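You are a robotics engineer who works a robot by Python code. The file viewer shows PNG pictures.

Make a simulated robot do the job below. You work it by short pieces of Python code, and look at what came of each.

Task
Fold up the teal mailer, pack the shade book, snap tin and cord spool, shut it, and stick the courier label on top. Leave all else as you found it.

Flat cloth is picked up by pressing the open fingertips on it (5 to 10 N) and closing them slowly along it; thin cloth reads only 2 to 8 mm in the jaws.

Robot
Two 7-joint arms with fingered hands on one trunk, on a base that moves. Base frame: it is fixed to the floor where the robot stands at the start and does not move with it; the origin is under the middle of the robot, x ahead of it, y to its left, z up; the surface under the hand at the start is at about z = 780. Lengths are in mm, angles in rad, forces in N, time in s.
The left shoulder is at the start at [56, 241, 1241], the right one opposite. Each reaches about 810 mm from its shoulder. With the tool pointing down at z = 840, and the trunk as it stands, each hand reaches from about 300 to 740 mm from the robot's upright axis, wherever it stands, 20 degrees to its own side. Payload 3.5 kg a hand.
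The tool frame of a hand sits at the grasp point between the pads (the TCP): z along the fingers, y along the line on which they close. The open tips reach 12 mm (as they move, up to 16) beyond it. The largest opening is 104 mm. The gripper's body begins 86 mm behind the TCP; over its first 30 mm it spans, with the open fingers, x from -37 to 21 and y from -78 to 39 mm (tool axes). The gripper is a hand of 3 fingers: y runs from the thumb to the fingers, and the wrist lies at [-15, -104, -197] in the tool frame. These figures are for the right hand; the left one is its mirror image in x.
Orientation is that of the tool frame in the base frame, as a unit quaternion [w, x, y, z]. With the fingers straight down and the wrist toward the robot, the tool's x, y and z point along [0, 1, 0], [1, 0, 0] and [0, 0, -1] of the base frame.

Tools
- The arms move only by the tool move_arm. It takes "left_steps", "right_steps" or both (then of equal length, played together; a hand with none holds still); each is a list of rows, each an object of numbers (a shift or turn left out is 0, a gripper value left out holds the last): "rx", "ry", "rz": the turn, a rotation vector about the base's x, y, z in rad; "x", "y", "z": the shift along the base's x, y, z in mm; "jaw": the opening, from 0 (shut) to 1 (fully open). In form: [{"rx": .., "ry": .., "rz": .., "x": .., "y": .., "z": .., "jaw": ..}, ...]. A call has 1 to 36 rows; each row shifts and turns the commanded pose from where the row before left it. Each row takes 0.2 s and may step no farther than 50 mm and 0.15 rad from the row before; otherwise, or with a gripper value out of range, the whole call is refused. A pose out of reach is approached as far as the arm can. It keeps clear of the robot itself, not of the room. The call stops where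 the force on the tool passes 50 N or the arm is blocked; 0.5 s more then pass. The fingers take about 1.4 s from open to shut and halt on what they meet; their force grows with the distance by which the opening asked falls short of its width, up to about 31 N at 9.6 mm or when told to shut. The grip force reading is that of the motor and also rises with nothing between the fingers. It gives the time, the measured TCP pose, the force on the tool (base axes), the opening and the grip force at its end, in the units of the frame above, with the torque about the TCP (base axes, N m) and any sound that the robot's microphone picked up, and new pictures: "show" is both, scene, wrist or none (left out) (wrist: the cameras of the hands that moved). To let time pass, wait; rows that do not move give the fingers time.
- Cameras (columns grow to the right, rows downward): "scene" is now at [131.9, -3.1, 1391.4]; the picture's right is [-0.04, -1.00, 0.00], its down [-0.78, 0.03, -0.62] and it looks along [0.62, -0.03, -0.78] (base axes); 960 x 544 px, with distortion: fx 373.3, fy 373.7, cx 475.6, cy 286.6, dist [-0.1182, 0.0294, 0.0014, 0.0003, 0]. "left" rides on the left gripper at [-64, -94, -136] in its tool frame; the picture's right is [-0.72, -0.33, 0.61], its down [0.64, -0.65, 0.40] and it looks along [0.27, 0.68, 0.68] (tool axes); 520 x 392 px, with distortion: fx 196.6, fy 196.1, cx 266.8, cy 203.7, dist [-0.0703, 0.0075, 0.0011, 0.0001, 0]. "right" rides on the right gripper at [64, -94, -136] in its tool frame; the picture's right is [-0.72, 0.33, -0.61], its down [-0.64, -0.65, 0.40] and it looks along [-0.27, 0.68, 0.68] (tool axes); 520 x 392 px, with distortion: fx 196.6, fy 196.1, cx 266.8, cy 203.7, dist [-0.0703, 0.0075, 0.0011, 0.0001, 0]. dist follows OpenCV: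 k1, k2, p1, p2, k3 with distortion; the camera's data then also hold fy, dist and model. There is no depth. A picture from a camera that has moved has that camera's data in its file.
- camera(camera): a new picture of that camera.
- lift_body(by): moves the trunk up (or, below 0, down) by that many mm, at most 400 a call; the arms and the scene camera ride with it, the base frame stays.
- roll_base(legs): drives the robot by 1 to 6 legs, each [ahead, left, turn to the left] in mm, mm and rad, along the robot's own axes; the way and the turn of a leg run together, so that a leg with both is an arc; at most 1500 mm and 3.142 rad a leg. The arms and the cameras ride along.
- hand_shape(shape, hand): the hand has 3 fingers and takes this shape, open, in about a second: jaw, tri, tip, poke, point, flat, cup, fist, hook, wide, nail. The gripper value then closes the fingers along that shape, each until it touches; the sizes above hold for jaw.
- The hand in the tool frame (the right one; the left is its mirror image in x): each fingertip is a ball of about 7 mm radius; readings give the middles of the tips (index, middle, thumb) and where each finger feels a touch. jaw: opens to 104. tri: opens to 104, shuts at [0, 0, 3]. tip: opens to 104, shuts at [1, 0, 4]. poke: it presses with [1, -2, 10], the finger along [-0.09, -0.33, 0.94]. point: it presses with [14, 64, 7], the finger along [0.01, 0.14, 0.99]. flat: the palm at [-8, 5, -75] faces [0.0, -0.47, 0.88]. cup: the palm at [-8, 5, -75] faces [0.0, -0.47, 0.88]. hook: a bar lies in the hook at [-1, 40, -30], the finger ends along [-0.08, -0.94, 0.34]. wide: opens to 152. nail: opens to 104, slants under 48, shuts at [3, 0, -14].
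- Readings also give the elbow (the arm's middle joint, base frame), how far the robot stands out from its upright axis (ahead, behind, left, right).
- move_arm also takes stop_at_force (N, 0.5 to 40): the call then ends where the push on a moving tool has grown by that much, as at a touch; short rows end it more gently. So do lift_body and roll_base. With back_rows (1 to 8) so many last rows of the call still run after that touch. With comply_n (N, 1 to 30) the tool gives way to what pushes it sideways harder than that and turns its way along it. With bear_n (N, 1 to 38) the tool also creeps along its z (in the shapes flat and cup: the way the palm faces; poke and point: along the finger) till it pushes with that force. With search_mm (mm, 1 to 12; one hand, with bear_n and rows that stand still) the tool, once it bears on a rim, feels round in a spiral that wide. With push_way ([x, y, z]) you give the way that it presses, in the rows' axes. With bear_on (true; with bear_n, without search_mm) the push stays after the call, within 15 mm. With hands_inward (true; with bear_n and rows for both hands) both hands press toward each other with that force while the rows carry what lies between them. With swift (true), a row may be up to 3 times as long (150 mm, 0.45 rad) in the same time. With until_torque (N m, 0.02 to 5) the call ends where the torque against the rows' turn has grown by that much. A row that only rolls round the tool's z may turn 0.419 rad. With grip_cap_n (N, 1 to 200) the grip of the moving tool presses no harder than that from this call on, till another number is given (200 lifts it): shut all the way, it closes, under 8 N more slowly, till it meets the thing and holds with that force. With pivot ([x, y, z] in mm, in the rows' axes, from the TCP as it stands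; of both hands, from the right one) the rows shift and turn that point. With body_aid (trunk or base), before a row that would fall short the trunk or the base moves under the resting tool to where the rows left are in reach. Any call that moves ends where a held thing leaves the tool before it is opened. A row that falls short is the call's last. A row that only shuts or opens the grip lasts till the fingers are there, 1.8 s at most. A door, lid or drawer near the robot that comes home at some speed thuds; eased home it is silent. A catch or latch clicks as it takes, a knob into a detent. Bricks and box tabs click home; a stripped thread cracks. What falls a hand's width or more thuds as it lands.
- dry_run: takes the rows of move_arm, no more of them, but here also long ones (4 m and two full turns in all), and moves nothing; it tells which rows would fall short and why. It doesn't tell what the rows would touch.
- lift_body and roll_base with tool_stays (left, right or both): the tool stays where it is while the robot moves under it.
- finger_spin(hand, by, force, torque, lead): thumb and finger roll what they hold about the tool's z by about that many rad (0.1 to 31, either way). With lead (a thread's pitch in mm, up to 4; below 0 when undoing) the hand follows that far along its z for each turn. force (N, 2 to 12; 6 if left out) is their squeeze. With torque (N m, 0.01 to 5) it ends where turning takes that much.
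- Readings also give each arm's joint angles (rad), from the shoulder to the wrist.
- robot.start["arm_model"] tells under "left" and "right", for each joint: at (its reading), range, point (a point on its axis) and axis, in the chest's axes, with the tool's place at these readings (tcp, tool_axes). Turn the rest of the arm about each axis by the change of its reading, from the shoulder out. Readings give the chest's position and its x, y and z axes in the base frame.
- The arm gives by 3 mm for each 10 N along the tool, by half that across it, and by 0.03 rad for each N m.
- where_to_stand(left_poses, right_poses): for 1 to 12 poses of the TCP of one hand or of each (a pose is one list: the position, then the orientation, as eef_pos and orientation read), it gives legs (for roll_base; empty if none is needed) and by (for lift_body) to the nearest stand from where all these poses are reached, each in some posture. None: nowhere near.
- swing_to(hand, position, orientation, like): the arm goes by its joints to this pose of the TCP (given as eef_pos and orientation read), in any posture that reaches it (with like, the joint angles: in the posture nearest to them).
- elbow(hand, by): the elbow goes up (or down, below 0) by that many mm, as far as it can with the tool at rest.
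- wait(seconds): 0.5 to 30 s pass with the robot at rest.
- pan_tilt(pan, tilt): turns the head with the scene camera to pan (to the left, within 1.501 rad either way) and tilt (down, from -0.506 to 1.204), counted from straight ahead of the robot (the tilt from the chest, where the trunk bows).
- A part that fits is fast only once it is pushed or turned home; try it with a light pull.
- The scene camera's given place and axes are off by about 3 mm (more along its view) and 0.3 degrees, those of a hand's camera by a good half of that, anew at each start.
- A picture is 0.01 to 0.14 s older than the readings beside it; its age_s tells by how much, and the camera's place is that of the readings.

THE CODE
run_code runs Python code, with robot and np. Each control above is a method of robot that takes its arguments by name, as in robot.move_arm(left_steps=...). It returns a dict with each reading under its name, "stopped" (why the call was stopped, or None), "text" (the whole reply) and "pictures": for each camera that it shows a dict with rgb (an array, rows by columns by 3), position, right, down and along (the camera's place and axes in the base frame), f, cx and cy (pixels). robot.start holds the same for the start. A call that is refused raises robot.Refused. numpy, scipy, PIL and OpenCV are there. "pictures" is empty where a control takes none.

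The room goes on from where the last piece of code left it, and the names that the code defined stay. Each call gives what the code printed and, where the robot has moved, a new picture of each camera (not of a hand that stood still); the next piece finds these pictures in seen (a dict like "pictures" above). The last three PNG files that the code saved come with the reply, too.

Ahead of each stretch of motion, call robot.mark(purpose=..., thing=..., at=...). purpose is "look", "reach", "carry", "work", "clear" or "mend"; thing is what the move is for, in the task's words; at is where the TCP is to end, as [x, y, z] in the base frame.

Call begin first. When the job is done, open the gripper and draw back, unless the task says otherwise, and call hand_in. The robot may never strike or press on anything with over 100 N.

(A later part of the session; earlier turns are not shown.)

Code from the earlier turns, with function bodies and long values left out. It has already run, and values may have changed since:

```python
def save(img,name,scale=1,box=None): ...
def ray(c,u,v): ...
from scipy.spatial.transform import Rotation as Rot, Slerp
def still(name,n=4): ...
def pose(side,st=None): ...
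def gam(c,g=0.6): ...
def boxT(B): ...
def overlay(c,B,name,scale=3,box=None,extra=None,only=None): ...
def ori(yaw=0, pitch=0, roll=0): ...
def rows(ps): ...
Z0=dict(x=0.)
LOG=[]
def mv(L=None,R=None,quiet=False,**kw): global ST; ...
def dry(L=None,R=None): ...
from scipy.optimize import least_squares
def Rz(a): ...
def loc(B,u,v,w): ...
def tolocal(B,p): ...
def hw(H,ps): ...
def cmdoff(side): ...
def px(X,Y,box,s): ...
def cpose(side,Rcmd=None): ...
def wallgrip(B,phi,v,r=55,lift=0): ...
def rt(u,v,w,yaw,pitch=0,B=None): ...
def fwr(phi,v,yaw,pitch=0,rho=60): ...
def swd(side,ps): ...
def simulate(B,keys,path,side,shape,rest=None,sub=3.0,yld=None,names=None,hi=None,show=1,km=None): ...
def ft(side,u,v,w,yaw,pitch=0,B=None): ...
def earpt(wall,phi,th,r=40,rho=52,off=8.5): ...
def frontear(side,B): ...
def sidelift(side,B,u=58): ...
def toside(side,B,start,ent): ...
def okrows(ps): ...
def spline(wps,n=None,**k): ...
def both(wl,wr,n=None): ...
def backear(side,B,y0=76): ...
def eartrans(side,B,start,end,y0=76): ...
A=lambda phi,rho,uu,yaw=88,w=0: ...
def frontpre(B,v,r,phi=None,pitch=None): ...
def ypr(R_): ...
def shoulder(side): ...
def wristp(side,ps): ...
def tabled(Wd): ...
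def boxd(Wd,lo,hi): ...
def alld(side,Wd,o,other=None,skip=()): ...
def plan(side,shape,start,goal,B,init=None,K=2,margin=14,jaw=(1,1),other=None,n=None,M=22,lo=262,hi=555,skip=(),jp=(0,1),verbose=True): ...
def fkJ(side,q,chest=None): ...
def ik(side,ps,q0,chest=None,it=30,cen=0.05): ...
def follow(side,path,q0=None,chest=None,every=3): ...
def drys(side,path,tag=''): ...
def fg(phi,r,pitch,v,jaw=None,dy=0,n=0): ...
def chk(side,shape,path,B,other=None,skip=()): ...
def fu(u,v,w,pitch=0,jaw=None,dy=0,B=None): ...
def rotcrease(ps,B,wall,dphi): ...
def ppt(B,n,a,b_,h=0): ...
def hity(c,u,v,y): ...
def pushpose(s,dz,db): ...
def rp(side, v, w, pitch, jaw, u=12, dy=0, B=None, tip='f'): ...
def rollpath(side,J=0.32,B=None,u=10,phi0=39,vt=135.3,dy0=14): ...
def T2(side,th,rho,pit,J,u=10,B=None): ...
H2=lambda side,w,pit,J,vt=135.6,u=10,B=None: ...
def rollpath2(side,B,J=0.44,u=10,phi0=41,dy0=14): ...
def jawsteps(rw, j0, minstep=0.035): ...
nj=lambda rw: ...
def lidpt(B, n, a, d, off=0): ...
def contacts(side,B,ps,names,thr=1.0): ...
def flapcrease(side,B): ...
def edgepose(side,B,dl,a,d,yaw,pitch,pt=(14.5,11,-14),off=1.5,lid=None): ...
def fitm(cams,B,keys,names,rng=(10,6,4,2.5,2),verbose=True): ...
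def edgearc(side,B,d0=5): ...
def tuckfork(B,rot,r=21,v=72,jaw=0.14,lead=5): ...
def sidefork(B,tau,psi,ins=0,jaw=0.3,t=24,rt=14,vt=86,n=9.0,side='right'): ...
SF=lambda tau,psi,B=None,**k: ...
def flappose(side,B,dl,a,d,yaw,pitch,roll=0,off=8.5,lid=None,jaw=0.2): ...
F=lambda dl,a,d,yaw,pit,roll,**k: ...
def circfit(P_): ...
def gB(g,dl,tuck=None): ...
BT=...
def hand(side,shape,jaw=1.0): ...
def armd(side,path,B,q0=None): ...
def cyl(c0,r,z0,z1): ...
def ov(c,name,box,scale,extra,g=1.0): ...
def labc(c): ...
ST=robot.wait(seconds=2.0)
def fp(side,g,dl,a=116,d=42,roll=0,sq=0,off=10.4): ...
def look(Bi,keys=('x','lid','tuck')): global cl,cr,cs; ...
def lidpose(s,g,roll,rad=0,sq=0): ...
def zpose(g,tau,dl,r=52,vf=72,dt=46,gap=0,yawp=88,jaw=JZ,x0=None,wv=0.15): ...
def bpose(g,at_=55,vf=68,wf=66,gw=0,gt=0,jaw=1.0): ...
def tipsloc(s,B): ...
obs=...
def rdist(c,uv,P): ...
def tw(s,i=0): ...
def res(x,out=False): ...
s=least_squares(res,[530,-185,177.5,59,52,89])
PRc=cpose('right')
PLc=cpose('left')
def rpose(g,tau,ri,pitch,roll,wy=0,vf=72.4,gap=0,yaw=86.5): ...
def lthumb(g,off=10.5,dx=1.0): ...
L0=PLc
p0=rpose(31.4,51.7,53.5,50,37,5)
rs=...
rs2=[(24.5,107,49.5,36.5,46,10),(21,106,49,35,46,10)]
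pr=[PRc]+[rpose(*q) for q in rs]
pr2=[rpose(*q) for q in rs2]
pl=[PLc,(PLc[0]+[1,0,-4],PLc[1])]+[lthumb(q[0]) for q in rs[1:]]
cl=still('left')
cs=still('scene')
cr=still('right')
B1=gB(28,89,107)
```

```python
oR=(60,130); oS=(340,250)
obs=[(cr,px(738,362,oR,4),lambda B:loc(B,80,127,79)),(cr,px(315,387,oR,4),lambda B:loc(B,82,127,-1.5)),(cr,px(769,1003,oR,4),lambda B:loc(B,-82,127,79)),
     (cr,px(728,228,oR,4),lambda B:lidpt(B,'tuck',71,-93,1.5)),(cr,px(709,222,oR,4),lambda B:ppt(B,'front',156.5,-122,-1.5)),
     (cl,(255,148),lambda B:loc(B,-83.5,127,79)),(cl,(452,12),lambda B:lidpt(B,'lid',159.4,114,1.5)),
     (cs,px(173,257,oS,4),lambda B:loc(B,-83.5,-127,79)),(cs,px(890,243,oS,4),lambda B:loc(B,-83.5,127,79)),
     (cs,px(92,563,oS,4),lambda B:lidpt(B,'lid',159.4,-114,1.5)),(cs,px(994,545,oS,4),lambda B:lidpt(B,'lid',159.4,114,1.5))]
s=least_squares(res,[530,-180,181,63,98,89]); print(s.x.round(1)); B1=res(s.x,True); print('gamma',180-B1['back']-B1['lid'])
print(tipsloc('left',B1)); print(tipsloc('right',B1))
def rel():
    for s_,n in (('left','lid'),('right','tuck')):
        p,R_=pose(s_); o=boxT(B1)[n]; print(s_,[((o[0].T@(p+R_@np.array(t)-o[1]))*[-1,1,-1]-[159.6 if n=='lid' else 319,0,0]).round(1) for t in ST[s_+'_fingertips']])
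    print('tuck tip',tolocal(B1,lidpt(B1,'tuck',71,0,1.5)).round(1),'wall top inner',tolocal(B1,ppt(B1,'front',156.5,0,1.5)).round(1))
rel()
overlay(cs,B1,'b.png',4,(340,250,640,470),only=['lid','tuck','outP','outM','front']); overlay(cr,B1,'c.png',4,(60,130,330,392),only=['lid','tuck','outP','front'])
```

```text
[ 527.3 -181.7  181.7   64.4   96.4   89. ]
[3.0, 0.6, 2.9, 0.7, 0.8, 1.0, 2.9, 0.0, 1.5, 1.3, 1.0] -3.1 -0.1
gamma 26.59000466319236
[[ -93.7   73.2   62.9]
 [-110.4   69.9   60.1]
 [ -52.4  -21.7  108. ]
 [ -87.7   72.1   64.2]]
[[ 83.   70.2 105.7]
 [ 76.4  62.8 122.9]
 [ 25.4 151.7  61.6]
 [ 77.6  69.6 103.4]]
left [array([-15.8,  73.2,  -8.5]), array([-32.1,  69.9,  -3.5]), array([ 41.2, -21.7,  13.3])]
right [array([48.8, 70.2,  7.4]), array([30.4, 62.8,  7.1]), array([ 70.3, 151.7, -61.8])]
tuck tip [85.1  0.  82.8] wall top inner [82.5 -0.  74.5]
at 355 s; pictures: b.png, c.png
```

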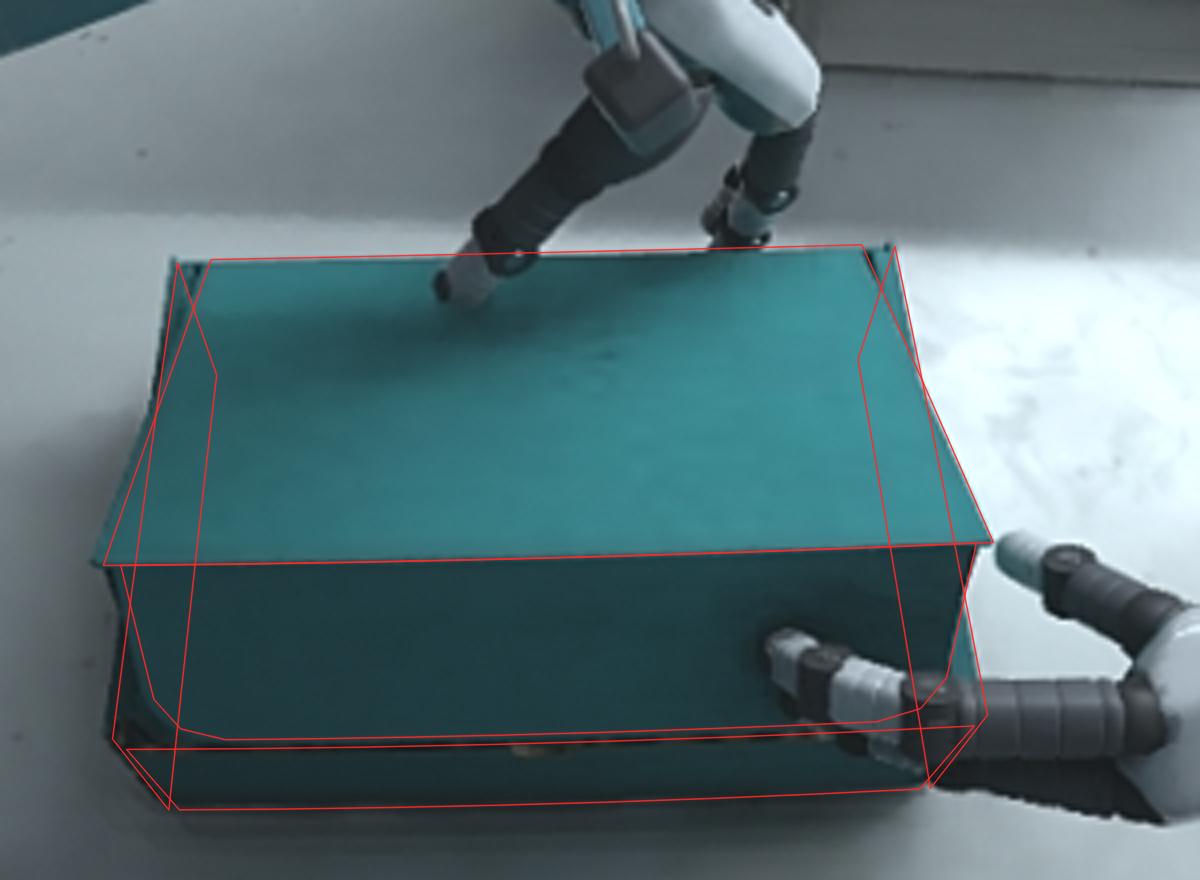

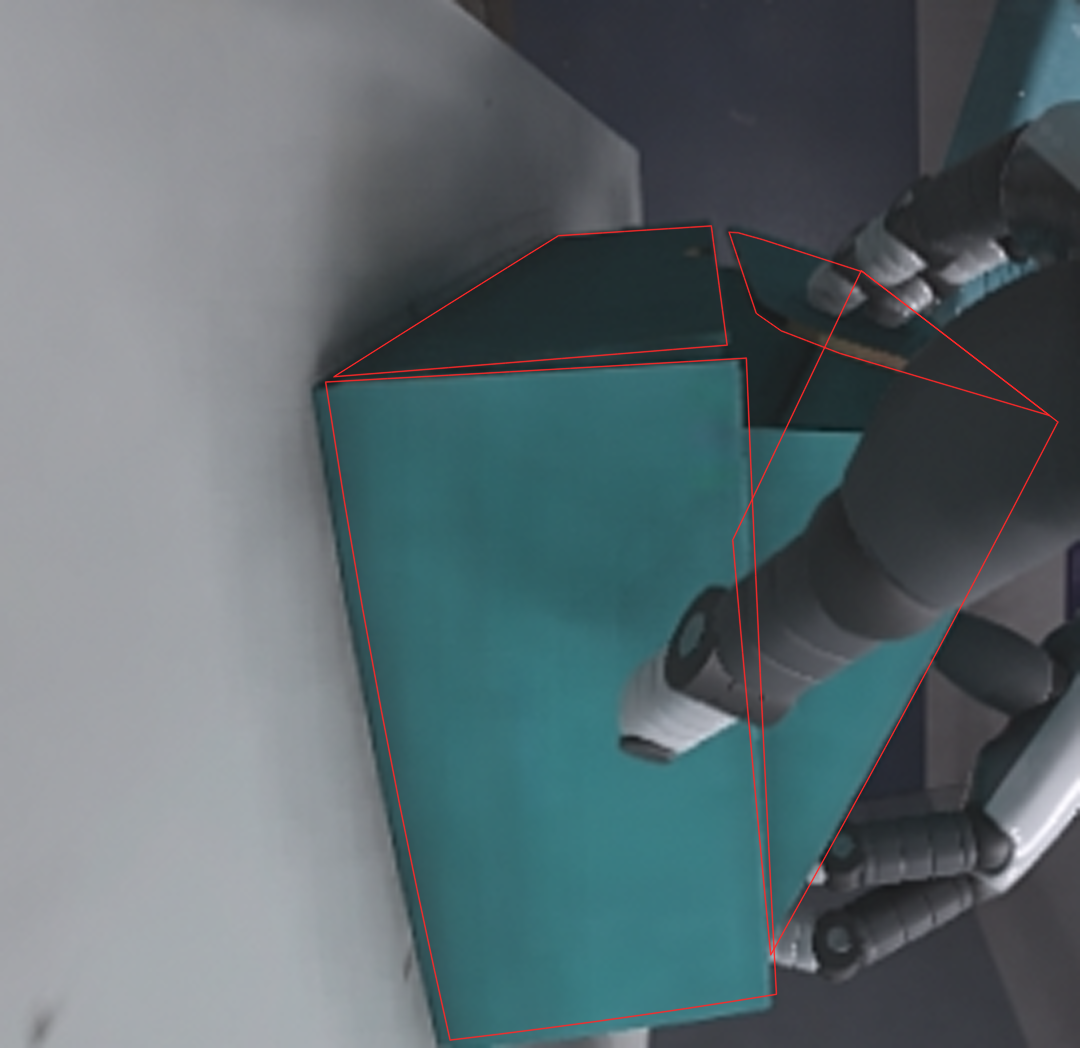

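```python
BT.update(x=B1['x']+1,y=B1['y'],yaw=B1['yaw'],back=B1['back'])
PRc=cpose('right'); PLc=cpose('left'); print(PRc[0],pose('right')[0],PLc[0],pose('left')[0])
I_=np.array(ST['right_fingertips'][0]); Iw0=PRc[0]+PRc[1]@I_; axl=Rz(B1['yaw'])@np.array([0,1.,0]); R00=PRc[1]
ref=lidpt(gB(26.6,89,96.4),'tuck',48.8,70,7.4)
def rrel(g,tau,ri,droll,dpitch):
    Iw=Iw0+lidpt(gB(g,89,tau),'tuck',ri,70,7.4)-ref
    R_=Rot.from_rotvec(axl*np.radians(droll)).as_matrix()@R00@Rot.from_euler('x',dpitch,degrees=True).as_matrix()
    return (Iw-R_@I_,R_,1.0)
print(ypr(R00),ypr(rrel(26.6,96.4,48.8,0,-3)[1]))
L0=PLc
rs=[(26.8,100,48.6,2,-0.5),(26.9,104.5,48.3,4.5,-1.5),(26.8,108.5,48,7,-2.5)]; rs2=[(24.5,108.5,47.8,6,-3),(22,107.5,47.6,5,-3.5),(20.3,106.5,47.5,4,-4)]
pr=[PRc]+[rrel(*q) for q in rs]
for q,p in zip(rs+rs2,pr[1:]+[rrel(*q) for q in rs2]):
    B=gB(q[0],89,q[1]); W=hw(hand('right','jaw',1),p); print(q,p[0].round(),contacts('right',B,p,['tuck','lid','outP','front']),swd('right',p),'table',round(tabled(W).min()))
```

```text
[ 476.4 -294.   872.2] [ 474.  -292.8  872.5] [ 602.  -205.2  869.8] [ 605.4 -207.4  869.7]
[ 94.   41.4 -46. ] [ 94.   44.4 -46. ]
(26.8, 100, 48.6, 2, -0.5) [ 480. -294.  872.] tuck:-2.5#0(a190,d-49) lid:20.4#1(a168,d-44) outP:17.0#25(a-179,d74) front:26.8#13(a-351,d-49) 308 table 44
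(26.9, 104.5, 48.3, 4.5, -1.5) [ 485. -293.  872.] tuck:-3.0#0(a189,d-49) lid:19.6#2(a172,d-39) outP:15.7#25(a-172,d74) front:25.7#13(a-350,d-48) 314 table 39
(26.8, 108.5, 48, 7, -2.5) [ 489. -292.  872.] tuck:-3.4#0(a189,d-49) lid:18.7#2(a170,d-39) outP:14.4#25(a-166,d75) front:24.8#13(a-349,d-48) 321 table 34
(24.5, 108.5, 47.8, 6, -3) [ 488. -292.  865.] tuck:-4.5#0(a189,d-49) lid:16.3#9(a179,d6) outP:13.7#25(a-167,d67) front:18.7#13(a-343,d-48) 327 table 27
(22, 107.5, 47.6, 5, -3.5) [ 487. -292.  858.] tuck:-5.2#0(a189,d-49) lid:14.4#9(a178,d6) outP:13.0#25(a-169,d59) front:12.2#13(a-337,d-48) 333 table 20
(20.3, 106.5, 47.5, 4, -4) [ 486. -292.  853.] tuck:-5.7#0(a189,d-49) lid:13.1#9(a177,d7) outP:12.1#22(a-253,d110) front:7.8#13(a-332,d-48) 337 table 15
at 355 s; pictures: scene
```

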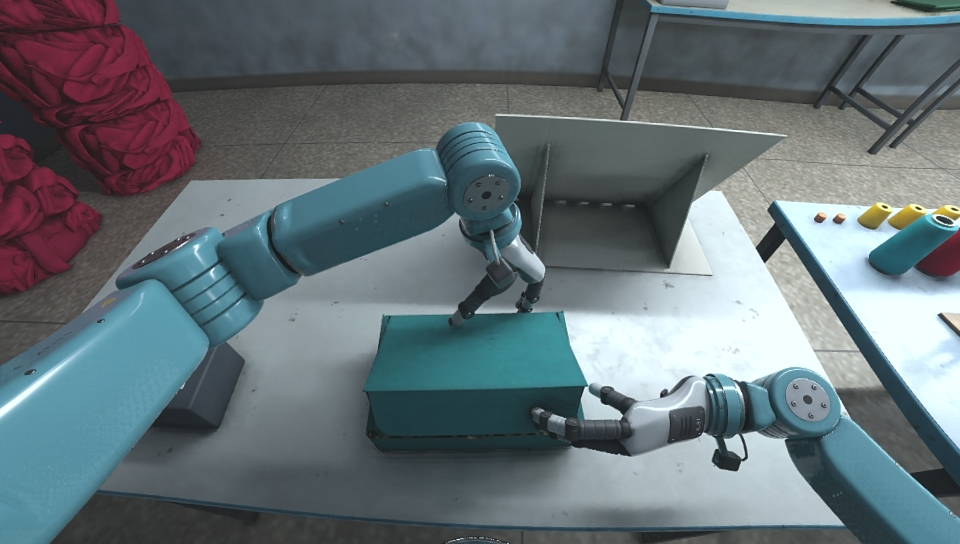

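```python
rs=[(26.8,100,48.6,2,0),(26.9,104.5,48.3,4.5,0),(26.8,108.5,48,7,0)]
pr=[PRc]+[rrel(*q) for q in rs]
robot.mark(purpose='work',thing='teal mailer (tuck flap)',at=[float(v) for v in pr[-1][0].round()])
mv(R=nj(rows(pr))+[Z0]*2); print(ST['left_fingertips'],ST['right_fingertips'])
cl=still('left'); cs=still('scene'); cr=still('right')
B1=gB(26.6,89,107.5)
overlay(cs,B1,'b.png',4,(340,250,640,470),only=['lid','tuck','outP','outM','front']); overlay(cr,B1,'c.png',4,(60,130,330,392),only=['lid','tuck','outP','front']); save(gam(cs)['rgb'],'a.png',5,(340,350,620,470))
print(tipsloc('left',B1)); print(tipsloc('right',B1)); rel()
```

```text
t 356.5 stopped: None
left [ 604.9 -207.5  870.4] z-axis [-0.19, 0.34, -0.92] y-axis [0.43, -0.81, -0.39] F [4.5, -0.8, 0.8] M [-0.04, -0.13, 0.14] w 101.4 g 0.1 q [1.38, 0.14, -1.26, 1.57, 1.14, -1.57, 0.23] elbow [513.7, 77.1, 1037.5]
right [ 485.8 -293.1  872.8] z-axis [0.55, 0.7, -0.45] y-axis [-0.58, 0.71, 0.39] F [-4.5, 0.1, 2.1] M [0.1, -0.04, 0.18] w 101.2 g 0.0 q [-0.11, 0.73, -0.11, 2.22, 1.99, -1.01, -2.26] elbow [193.1, -623.0, 915.8]
  >> left_mean force: [4.61, -0.05, -0.3]
  >> left_touch: [[-9.7, 47.4, 5.0], -, -]
  >> right_mean force: [-4.58, 0.25, 1.93]
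  >> right_touch: [[3.5, 46.0, 8.2], [-12.7, 56.3, 7.1], -]
  >> right joints allow a turn about the tool's z of: [2.094, -1.222]
[[-4.4, 48.3, 4.5], [11.1, 58.6, 4.4], [-0.1, -59.3, 2.5]] [[5.9, 49.2, 5.0], [-10.9, 60.0, 3.6], [-0.1, -59.2, 1.5]]
[[ -90.6   68.3   64.7]
 [-108.7   70.    60.7]
 [ -51.2  -21.7  108.8]
 [ -85.4   69.8   64.6]]
[[ 74.   70.8 102.6]
 [ 70.7  63.5 121. ]
 [ 12.  152.3  66.3]
 [ 68.9  70.9 101.8]
 [ 65.6  63.7 119.4]]
left [array([-12.3,  68.3,  -8.3]), array([-30.3,  70. ,  -3.8]), array([ 42.7, -21.7,  13.5])]
right [array([48.1, 70.8,  7.2]), array([29.5, 63.5,  6.9]), array([ 74.2, 152.3, -59.7])]
tuck tip [71.9  0.  79.1] wall top inner [82.5 -0.  74.5]
at 357 s; pictures: scene, right, b.png, c.png, a.png
```

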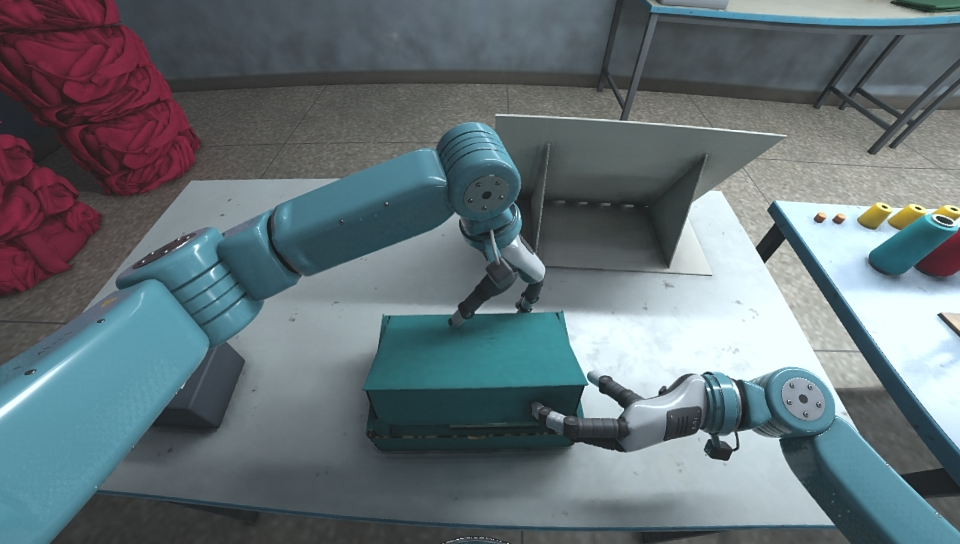

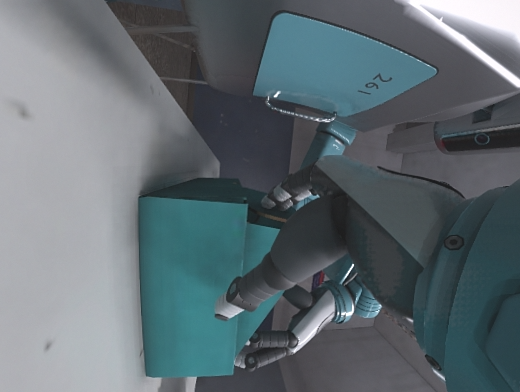

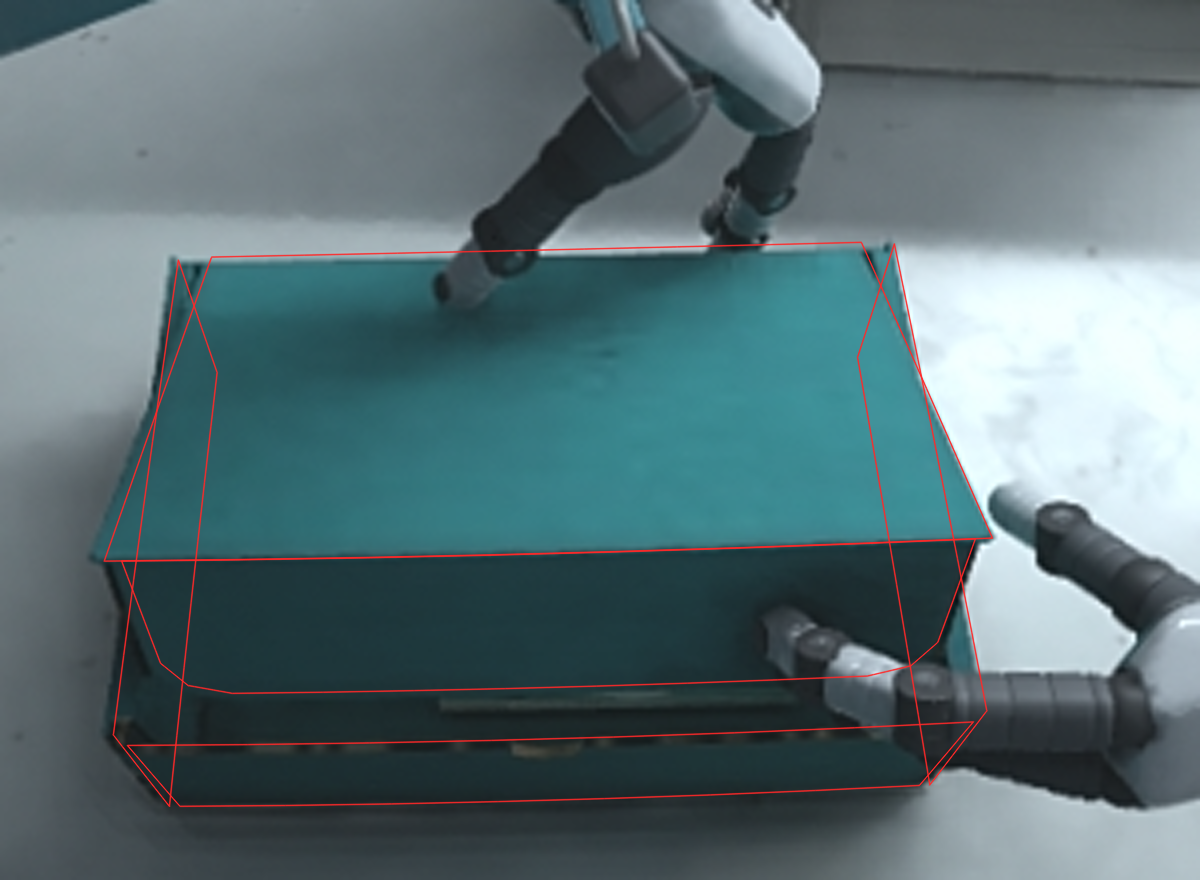

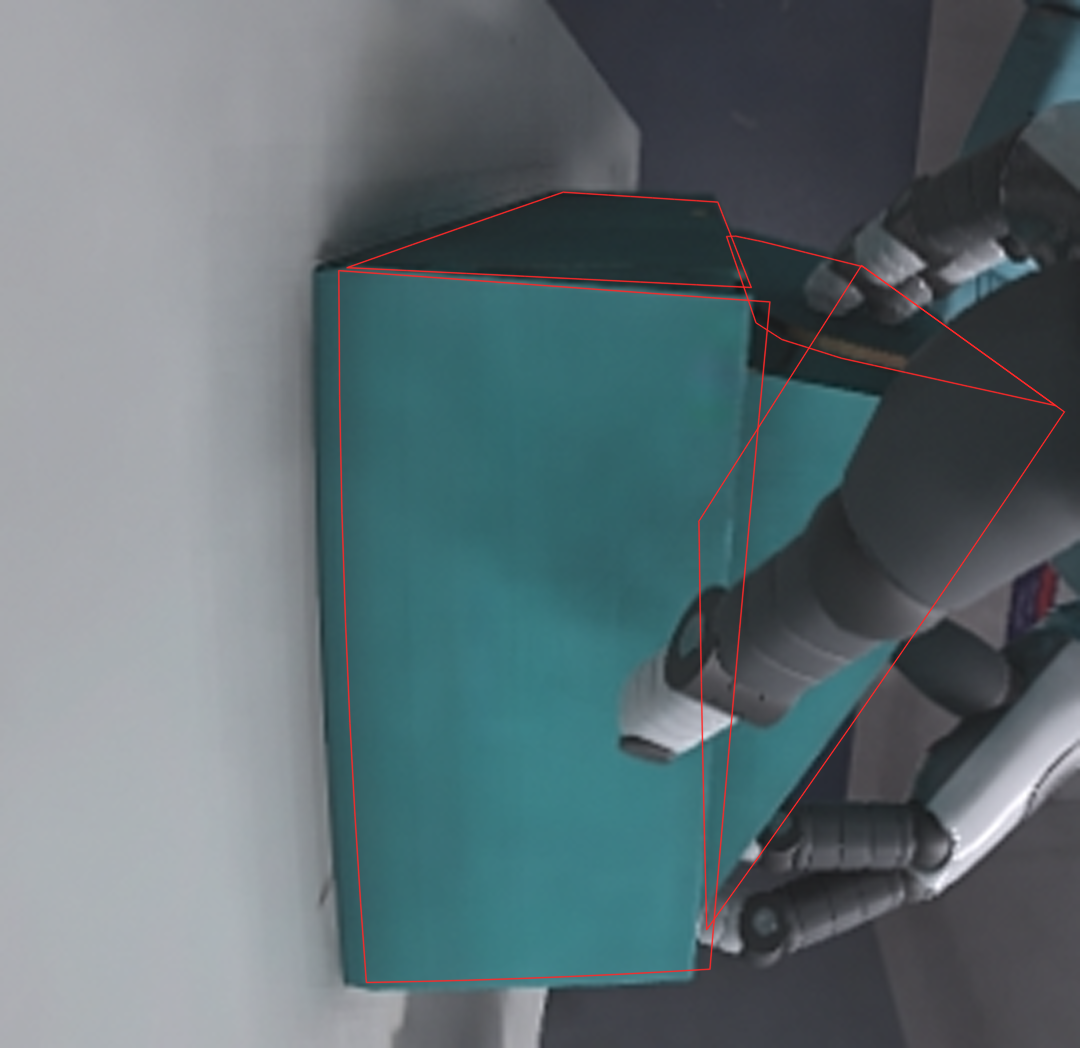

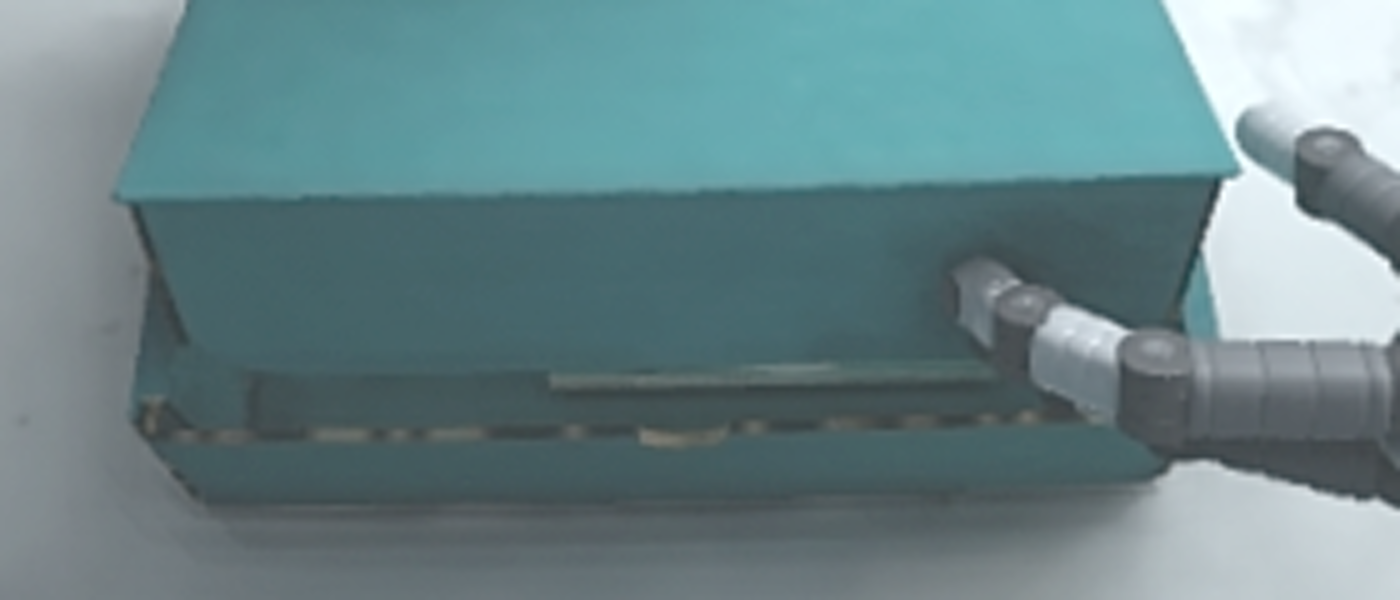

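```python
PRc=cpose('right'); PLc=cpose('left'); print(PRc[0],pose('right')[0],PLc[0],pose('left')[0])
rs2=[(25,108.3,47.8,7,0),(22.6,107.5,47.6,7,0),(20.5,106.5,47.5,7,0),(20,106,47.5,7,0)]
pr=[PRc]+[rrel(*q) for q in rs2]
ux=Rz(B1['yaw'])@np.array([1.,0,0])
pr+=[(pr[-1][0]+ux*7+[0,0,1.5],pr[-1][1],1.0)]; pr+=[(pr[-1][0]+ux*9+[0,0,5],pr[-1][1],1.0)]; pr+=[(pr[-1][0]+ux*8+[0,0,8],pr[-1][1],1.0)]
for p,(g,t_) in zip(pr[1:],[q[:2] for q in rs2]+[(19,100),(17,97),(15,96)]):
    B=gB(g,89,t_); W=hw(hand('right','jaw',1),p); print(g,p[0].round(),contacts('right',B,p,['tuck','lid','outP','front']),swd('right',p),'table',round(tabled(W).min()))
dz=[-4,-3,-3,-2,-1.5,-1.5,-1]
rwL=[dict(z=d) for d in dz]; rwR=nj(rows(pr))
t=dry(L=rwL,R=rwR)
if 'every row is in reach' in t:
    robot.mark(purpose='work',thing='teal mailer (lid and tuck flap)',at=[float(v) for v in pr[-1][0].round()])
    mv(L=rwL+[Z0]*2,R=rwR+[Z0]*2); print(ST['left_fingertips'],ST['right_fingertips'])
    cl=still('left'); cs=still('scene'); cr=still('right')
    B1=gB(16,89,97)
    overlay(cs,B1,'b.png',4,(340,250,640,470),only=['lid','tuck','outP','outM','front']); overlay(cr,B1,'c.png',4,(60,130,330,392),only=['lid','tuck','outP','front'])
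    print(tipsloc('left',B1)); rel()
```

```text
[ 488.4 -294.   872.3] [ 485.8 -293.1  872.8] [ 602.9 -206.8  869.1] [ 604.9 -207.5  870.4]
25 [ 487. -294.  868.] tuck:-4.2#0(a189,d-49) lid:17.9#2(a170,d-40) outP:17.6#25(a-170,d73) front:19.9#13(a-344,d-49) 313 table 35
22.6 [ 486. -294.  862.] tuck:-4.7#0(a189,d-49) lid:17.1#2(a169,d-40) outP:17.6#25(a-171,d66) front:13.5#13(a-338,d-49) 316 table 28
20.5 [ 484. -294.  856.] tuck:-5.0#0(a189,d-49) lid:16.5#2(a170,d-40) outP:15.6#22(a-257,d112) front:7.8#13(a-332,d-49) 319 table 23
20 [ 484. -294.  855.] tuck:-5.0#0(a189,d-49) lid:16.5#2(a170,d-40) outP:14.8#22(a-258,d111) front:6.5#13(a-331,d-49) 319 table 21
19 [ 477. -294.  857.] tuck:-1.0#0(a186,d-49) lid:17.7#1(a170,d-44) outP:17.6#25(a-180,d61) front:8.7#13(a-333,d-49) 314 table 23
17 [ 468. -294.  862.] tuck:7.5#0(a177,d-49) lid:15.5#0(a173,d-49) outP:17.6#25(a-189,d66) front:17.2#13(a-338,d-49) 304 table 28
15 [ 460. -295.  870.] tuck:16.3#0(a165,d-49) lid:16.9#0(a184,d-49) outP:17.6#25(a-197,d74) front:28.3#13(a-346,d-49) 294 table 36
DRY: every row is in reach
left fingertips at the last pose, as now bent (base frame): [[619.0, -247.0, 829.0], [637.0, -248.0, 826.0], [577.0, -157.0, 875.0]]
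right fingertips at the last pose, as now bent (base frame): [[431.0, -256.0, 882.0], [434.0, -248.0, 900.0], [495.0, -335.0, 846.0]]
t 358.8 stopped: None
left [ 603.2 -207.   855.3] z-axis [-0.19, 0.35, -0.92] y-axis [0.42, -0.81, -0.4] F [2.3, -0.8, 5.9] M [0.19, 0.13, 0.02] w 100.7 g 0.1 q [1.36, 0.14, -1.27, 1.55, 1.12, -1.55, 0.21] elbow [512.1, 74.1, 1029.8]
right [ 460.3 -293.4  869.2] z-axis [0.56, 0.69, -0.46] y-axis [-0.57, 0.72, 0.39] F [0.4, -0.1, 0.0] M [0.0, 0.01, -0.01] w 103.9 g 0.0 q [-0.24, 0.74, -0.07, 2.29, 1.97, -0.99, -2.29] elbow [169.6, -624.3, 923.6]
  >> left_mean force: [2.19, -0.66, 5.61]
  >> left_touch: [[-12.3, 47.6, 6.1], -, [-1.7, -60.0, 5.5]]
  >> right_mean force: [-0.07, 0.23, -0.13]
  >> left joints allow a turn about the tool's z of: [1.222, -1.92]
  >> right joints allow a turn about the tool's z of: [1.92, -1.047]
[[-5.9, 51.1, 5.6], [11.1, 58.6, 4.4], [0.2, -61.3, 0.9]] [[6.1, 58.3, 3.2], [-10.8, 58.8, 4.4], [-0.1, -59.2, 1.5]]
[[ -88.    70.3   47. ]
 [-106.4   69.5   45. ]
 [ -49.9  -23.5   96.5]
 [ -80.7   70.    48. ]
 [ -47.8  -23.2   91.8]]
left [array([-12.9,  70.3, -28.1]), array([-31.2,  69.5, -24.9]), array([ 37.4, -23.5,   9. ])]
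right [array([23.6, 64.5, 32. ]), array([ 9. , 62.9, 23.5]), array([ 53.1, 152.3, -40.7])]
tuck tip [82.5  0.  51.6] wall top inner [82.5 -0.  74.5]
at 359 s; pictures: scene, right, left, b.png, c.png
```

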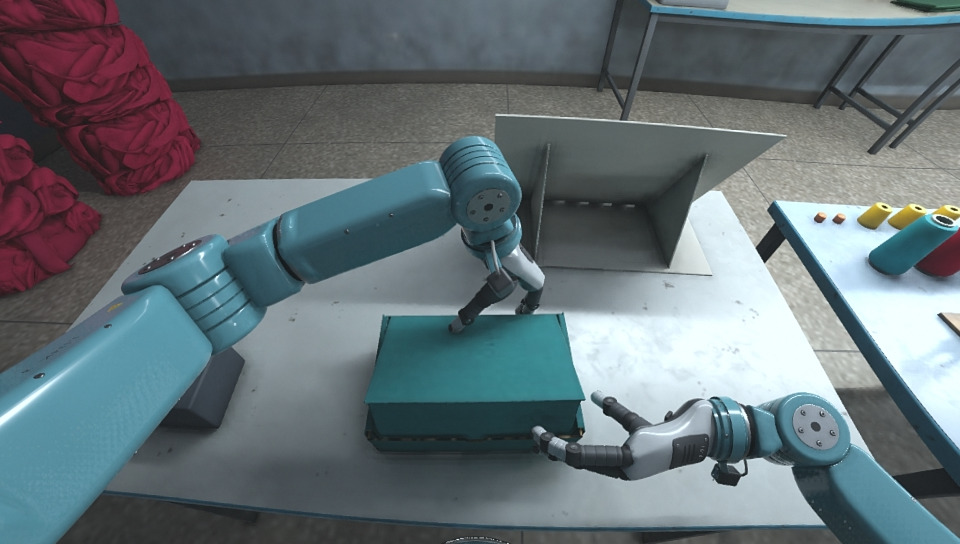

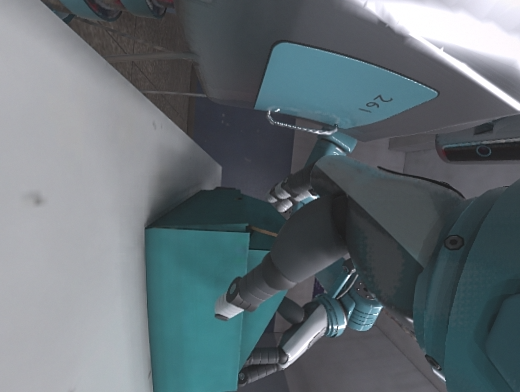

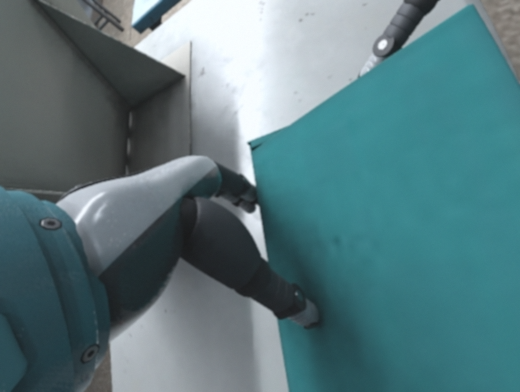

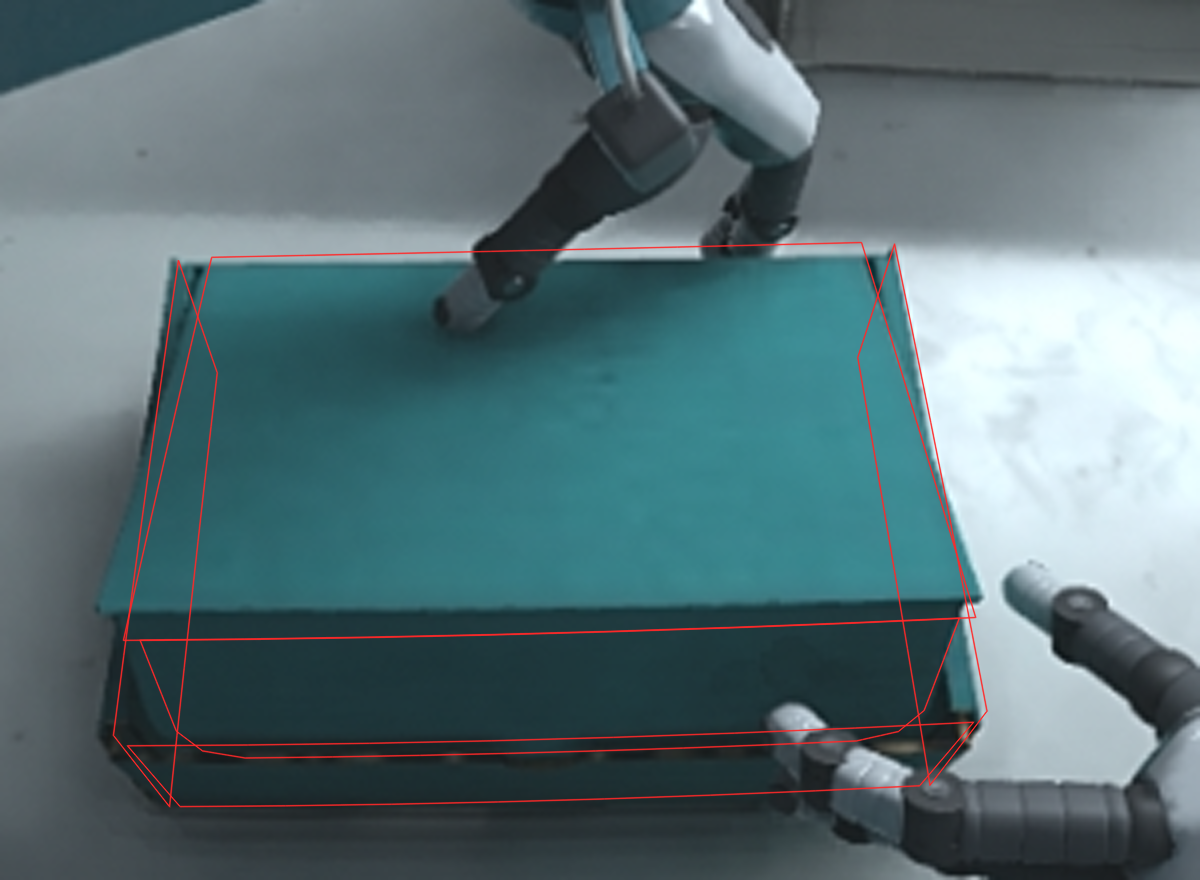

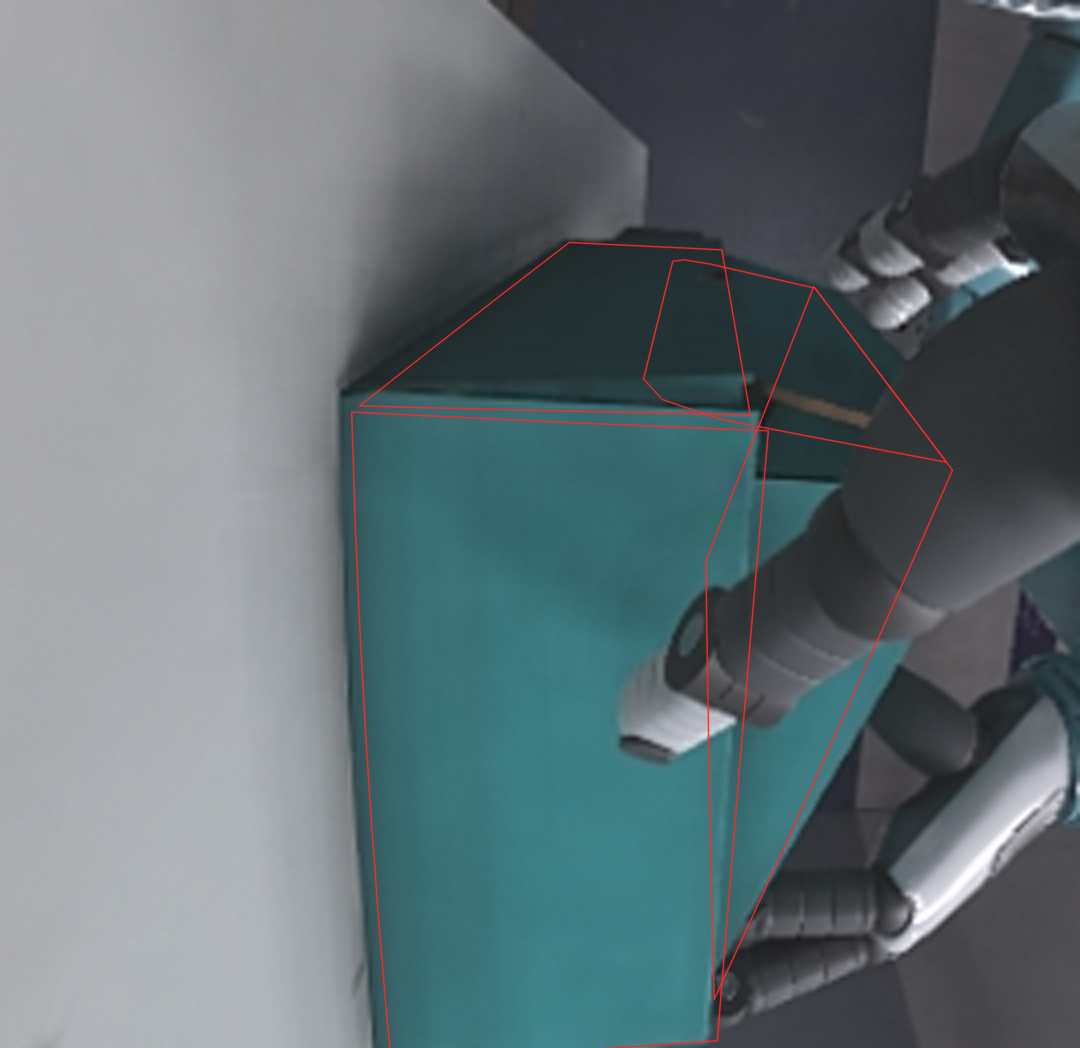

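```python
oS=(340,250)
obs=[(cr,px(758,412,oR,4),lambda B:loc(B,80,127,79)),(cr,px(341,393,oR,4),lambda B:loc(B,82,127,-1.5)),
     (cl,(248,142),lambda B:loc(B,-83.5,127,79)),(cl,(473,5),lambda B:lidpt(B,'lid',159.4,114,1.5)),
     (cs,px(173,259,oS,4),lambda B:loc(B,-83.5,-127,79)),(cs,px(892,255,oS,4),lambda B:loc(B,-83.5,127,79)),
     (cs,px(97,611,oS,4),lambda B:lidpt(B,'lid',159.4,-114,1.5)),(cs,px(982,599,oS,4),lambda B:lidpt(B,'lid',159.4,114,1.5))]
def res2(x,out=False):
    B=dict(B1); B.update(zip(['x','y','yaw','lid'],x))
    r_=[rdist(c,uv,f(B))*(0.7 if c is cs else 1) for c,uv,f in obs]
    if out: print([round(float(np.linalg.norm(q)),1) for q in r_]); return B
    return np.concatenate(r_)
s=least_squares(res2,[527,-181,181,70]); print(s.x.round(1)); B1=res2(s.x,True); gnow=180-B1['back']-B1['lid']; print('gamma',gnow)
BT.update(x=B1['x'],y=B1['y'],yaw=B1['yaw'],front=87)
PRc=cpose('right'); print(ypr(PRc[1]))
def ppose(g,a_=140,vf=62,gap=0,pitch=34,roll=14,wy=6):
    B=gB(g,89,95); ax=Rz(B['yaw'])@np.array([0,1.,0]); R_=Rz(wy)@Rot.from_rotvec(ax*np.radians(roll)).as_matrix()@ori(B['yaw']-180+88,pitch)
    I_=np.array([6,58.5,3.5]); M_=np.array([-11,58.8,4.2]); n_=-boxT(B)['lid'][0][:,2]; dm=(R_@(M_-I_))@n_
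    return (lidpt(B,'lid',a_,vf,7.5+gap-min(dm,0))-R_@I_,R_,1.0)
Bn=gB(gnow,89,100)
goal=ppose(gnow,gap=5,roll=14,pitch=40,wy=10)
p2=plan('right','jaw',PRc,goal,Bn,init=[(PRc[0]+[-2,0,35],ori(95,41,-38)),(goal[0]+[-12,0,22],ori(96,41,-20))],jaw=(1,1),margin=12,lo=258)
dn=[ppose(g,roll=r_,pitch=p_,wy=w_) for g,r_,p_,w_ in ((gnow-1.5,13,39,10),(15,12,37,9),(10,11,35,8),(5.5,10,33,8),(2.5,9,32,8))]
pr=p2+dn
for p in pr: print(p[0].round(),ypr(p[1]).round(),swd('right',p))
for g,p in zip((gnow-1.5,15,10,5.5,2.5),dn): print(contacts('right',gB(g,89,95),p,['lid','outP','front']),round(tabled(hw(hand('right','jaw',1),p)).min()))
drys('right',pr)
```

```text
[ 524.4 -180.2  181.3   69.4]
[3.2, 1.6, 1.5, 1.5, 1.0, 1.8, 0.9, 1.2]
gamma 21.52948141645608
[ 94.2  40.5 -52.7]
8 rows tuck:13/291 tuck:13/292 tuck:12/295 tuck:15/301 topP:16/310 topP:16/320 topP:14/331 lid:12/342 lid:4/351
[ 460. -293.  869.] [ 94.  40. -53.] 291
[ 462. -293.  880.] [ 95.  42. -49.] 292
[ 465. -292.  891.] [ 96.  43. -45.] 295
[ 470. -291.  902.] [ 96.  44. -39.] 301
[ 478. -290.  910.] [ 97.  45. -34.] 310
[ 486. -289.  912.] [ 98.  45. -28.] 320
[ 494. -288.  909.] [ 98.  44. -22.] 331
[ 501. -288.  901.] [ 99.  42. -18.] 342
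[ 505. -287.  890.] [ 99.  40. -14.] 351
[ 501. -288.  883.] [ 99.  39. -13.] 349
[ 495. -290.  873.] [ 98.  37. -12.] 342
[ 490. -291.  863.] [ 97.  35. -11.] 336
[ 488. -292.  853.] [ 97.  33. -10.] 335
[ 486. -293.  847.] [97. 32. -9.] 336
lid:-0.8#13(a140,d-52) outP:14.9#25(a-170,d73) front:62.4#13(a-372,d-52) 56
lid:-0.7#13(a140,d-52) outP:18.2#25(a-178,d65) front:50.6#13(a-361,d-52) 47
lid:-0.7#13(a140,d-52) outP:21.4#25(a-184,d56) front:39.4#13(a-350,d-52) 39
lid:-0.7#13(a140,d-52) outP:23.9#25(a-188,d48) front:30.5#13(a-339,d-52) 31
lid:-0.7#13(a140,d-52) outP:25.2#25(a-190,d42) front:25.7#13(a-332,d-52) 25
 every row is in reach
at 359 s; pictures: scene
```

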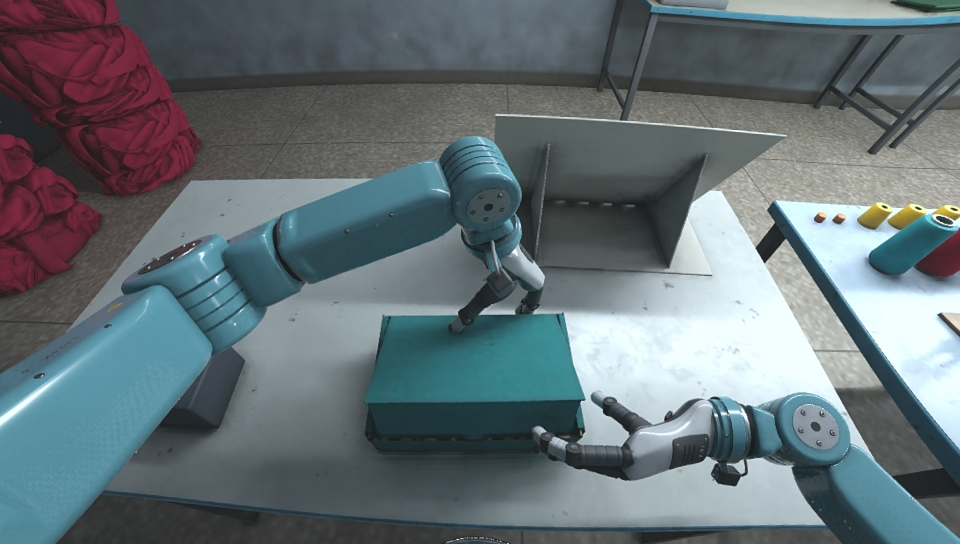

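```python
robot.mark(purpose='work',thing='teal mailer (lid)',at=[486,-293,838])
mv(R=nj(rows(pr)))
if not ST['stopped']:
    mv(R=[dict(z=-4,x=-0.1)]*5,stop_at_force=7)
print(ST['right_fingertips']); print([l for l in ST['text'].split('\n') if 'sound' in l or 'click' in l], [l for l in LOG[-2].split('\n') if 'sound' in l or 'click' in l])
cl=still('left'); cs=still('scene'); cr=still('right')
B1=gB(0,89,90); print(tipsloc('right',B1))
overlay(cs,B1,'b.png',4,(340,280,640,480),only=['lid','outP','outM','front']); save(gam(cs)['rgb'],'a.png',5,(350,290,610,470)); overlay(cr,B1,'c.png',3,(60,130,330,392),only=['lid','outP','front'])
```

```text
t 361.9 stopped: None
left [ 603.  -206.   852.1] z-axis [-0.19, 0.35, -0.92] y-axis [0.42, -0.82, -0.4] F [1.1, 0.3, -0.1] M [0.01, -0.01, 0.04] w 96.8 g 0.0 q [1.35, 0.14, -1.28, 1.56, 1.12, -1.54, 0.21] elbow [512.2, 72.6, 1032.6]
right [ 484.1 -293.4  847.3] z-axis [0.06, 0.56, -0.83] y-axis [-0.19, 0.82, 0.54] F [0.9, 0.3, 3.1] M [0.11, 0.08, -0.02] w 104.1 g 0.0 q [0.3, 0.89, -0.46, 2.11, 1.93, -1.03, -1.37] elbow [280.2, -646.4, 944.6]
  >> left_touch: [[-11.4, 46.9, 6.1], -, -]
  >> right_touch: [[7.3, 57.2, 6.2], -, -]
  >> right joints allow a turn about the tool's z of: [0.698, -3.142]
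t 363.9 stopped: stopped in row 5 (right hand): the force on the tool changed by as much as was asked; the commanded pose now lies on the row's line, as far along as the tool got
left [ 602.9 -205.9  852.1] z-axis [-0.19, 0.35, -0.92] y-axis [0.42, -0.82, -0.4] F [-0.2, -0.2, -0.3] M [-0.03, 0.02, 0.0] w 96.0 g 0.2 q [1.35, 0.14, -1.28, 1.56, 1.12, -1.55, 0.21] elbow [512.2, 72.6, 1032.6]
right [ 485.4 -293.8  831.9] z-axis [0.06, 0.56, -0.83] y-axis [-0.19, 0.82, 0.54] F [0.7, -1.1, 1.8] M [0.12, 0.03, 0.03] w 104.1 g 0.0 q [0.28, 0.87, -0.47, 2.07, 1.93, -1.04, -1.43] elbow [275.2, -647.9, 939.7]
  >> right_touch: [[6.8, 55.9, 7.2], [-10.1, 56.0, 8.4], -]
  >> right joints allow a turn about the tool's z of: [0.698, -3.316]
  >> stopped in row 5 (right hand): the force on the tool changed by as much as was asked; the commanded pose now lies on the row's line, as far along as the tool got
[[5.7, 59.4, 3.2], [-10.8, 58.8, 4.4], [0.1, -58.9, 2.0]]
[] []
[[ 57.   62.6  77.9]
 [ 40.6  60.7  79.2]
 [ 31.4 160.1  15.8]
 [ 57.2  63.3  72.5]
 [ 40.5  60.9  74.2]]
at 364 s; pictures: scene, right, b.png, a.png, c.png
```

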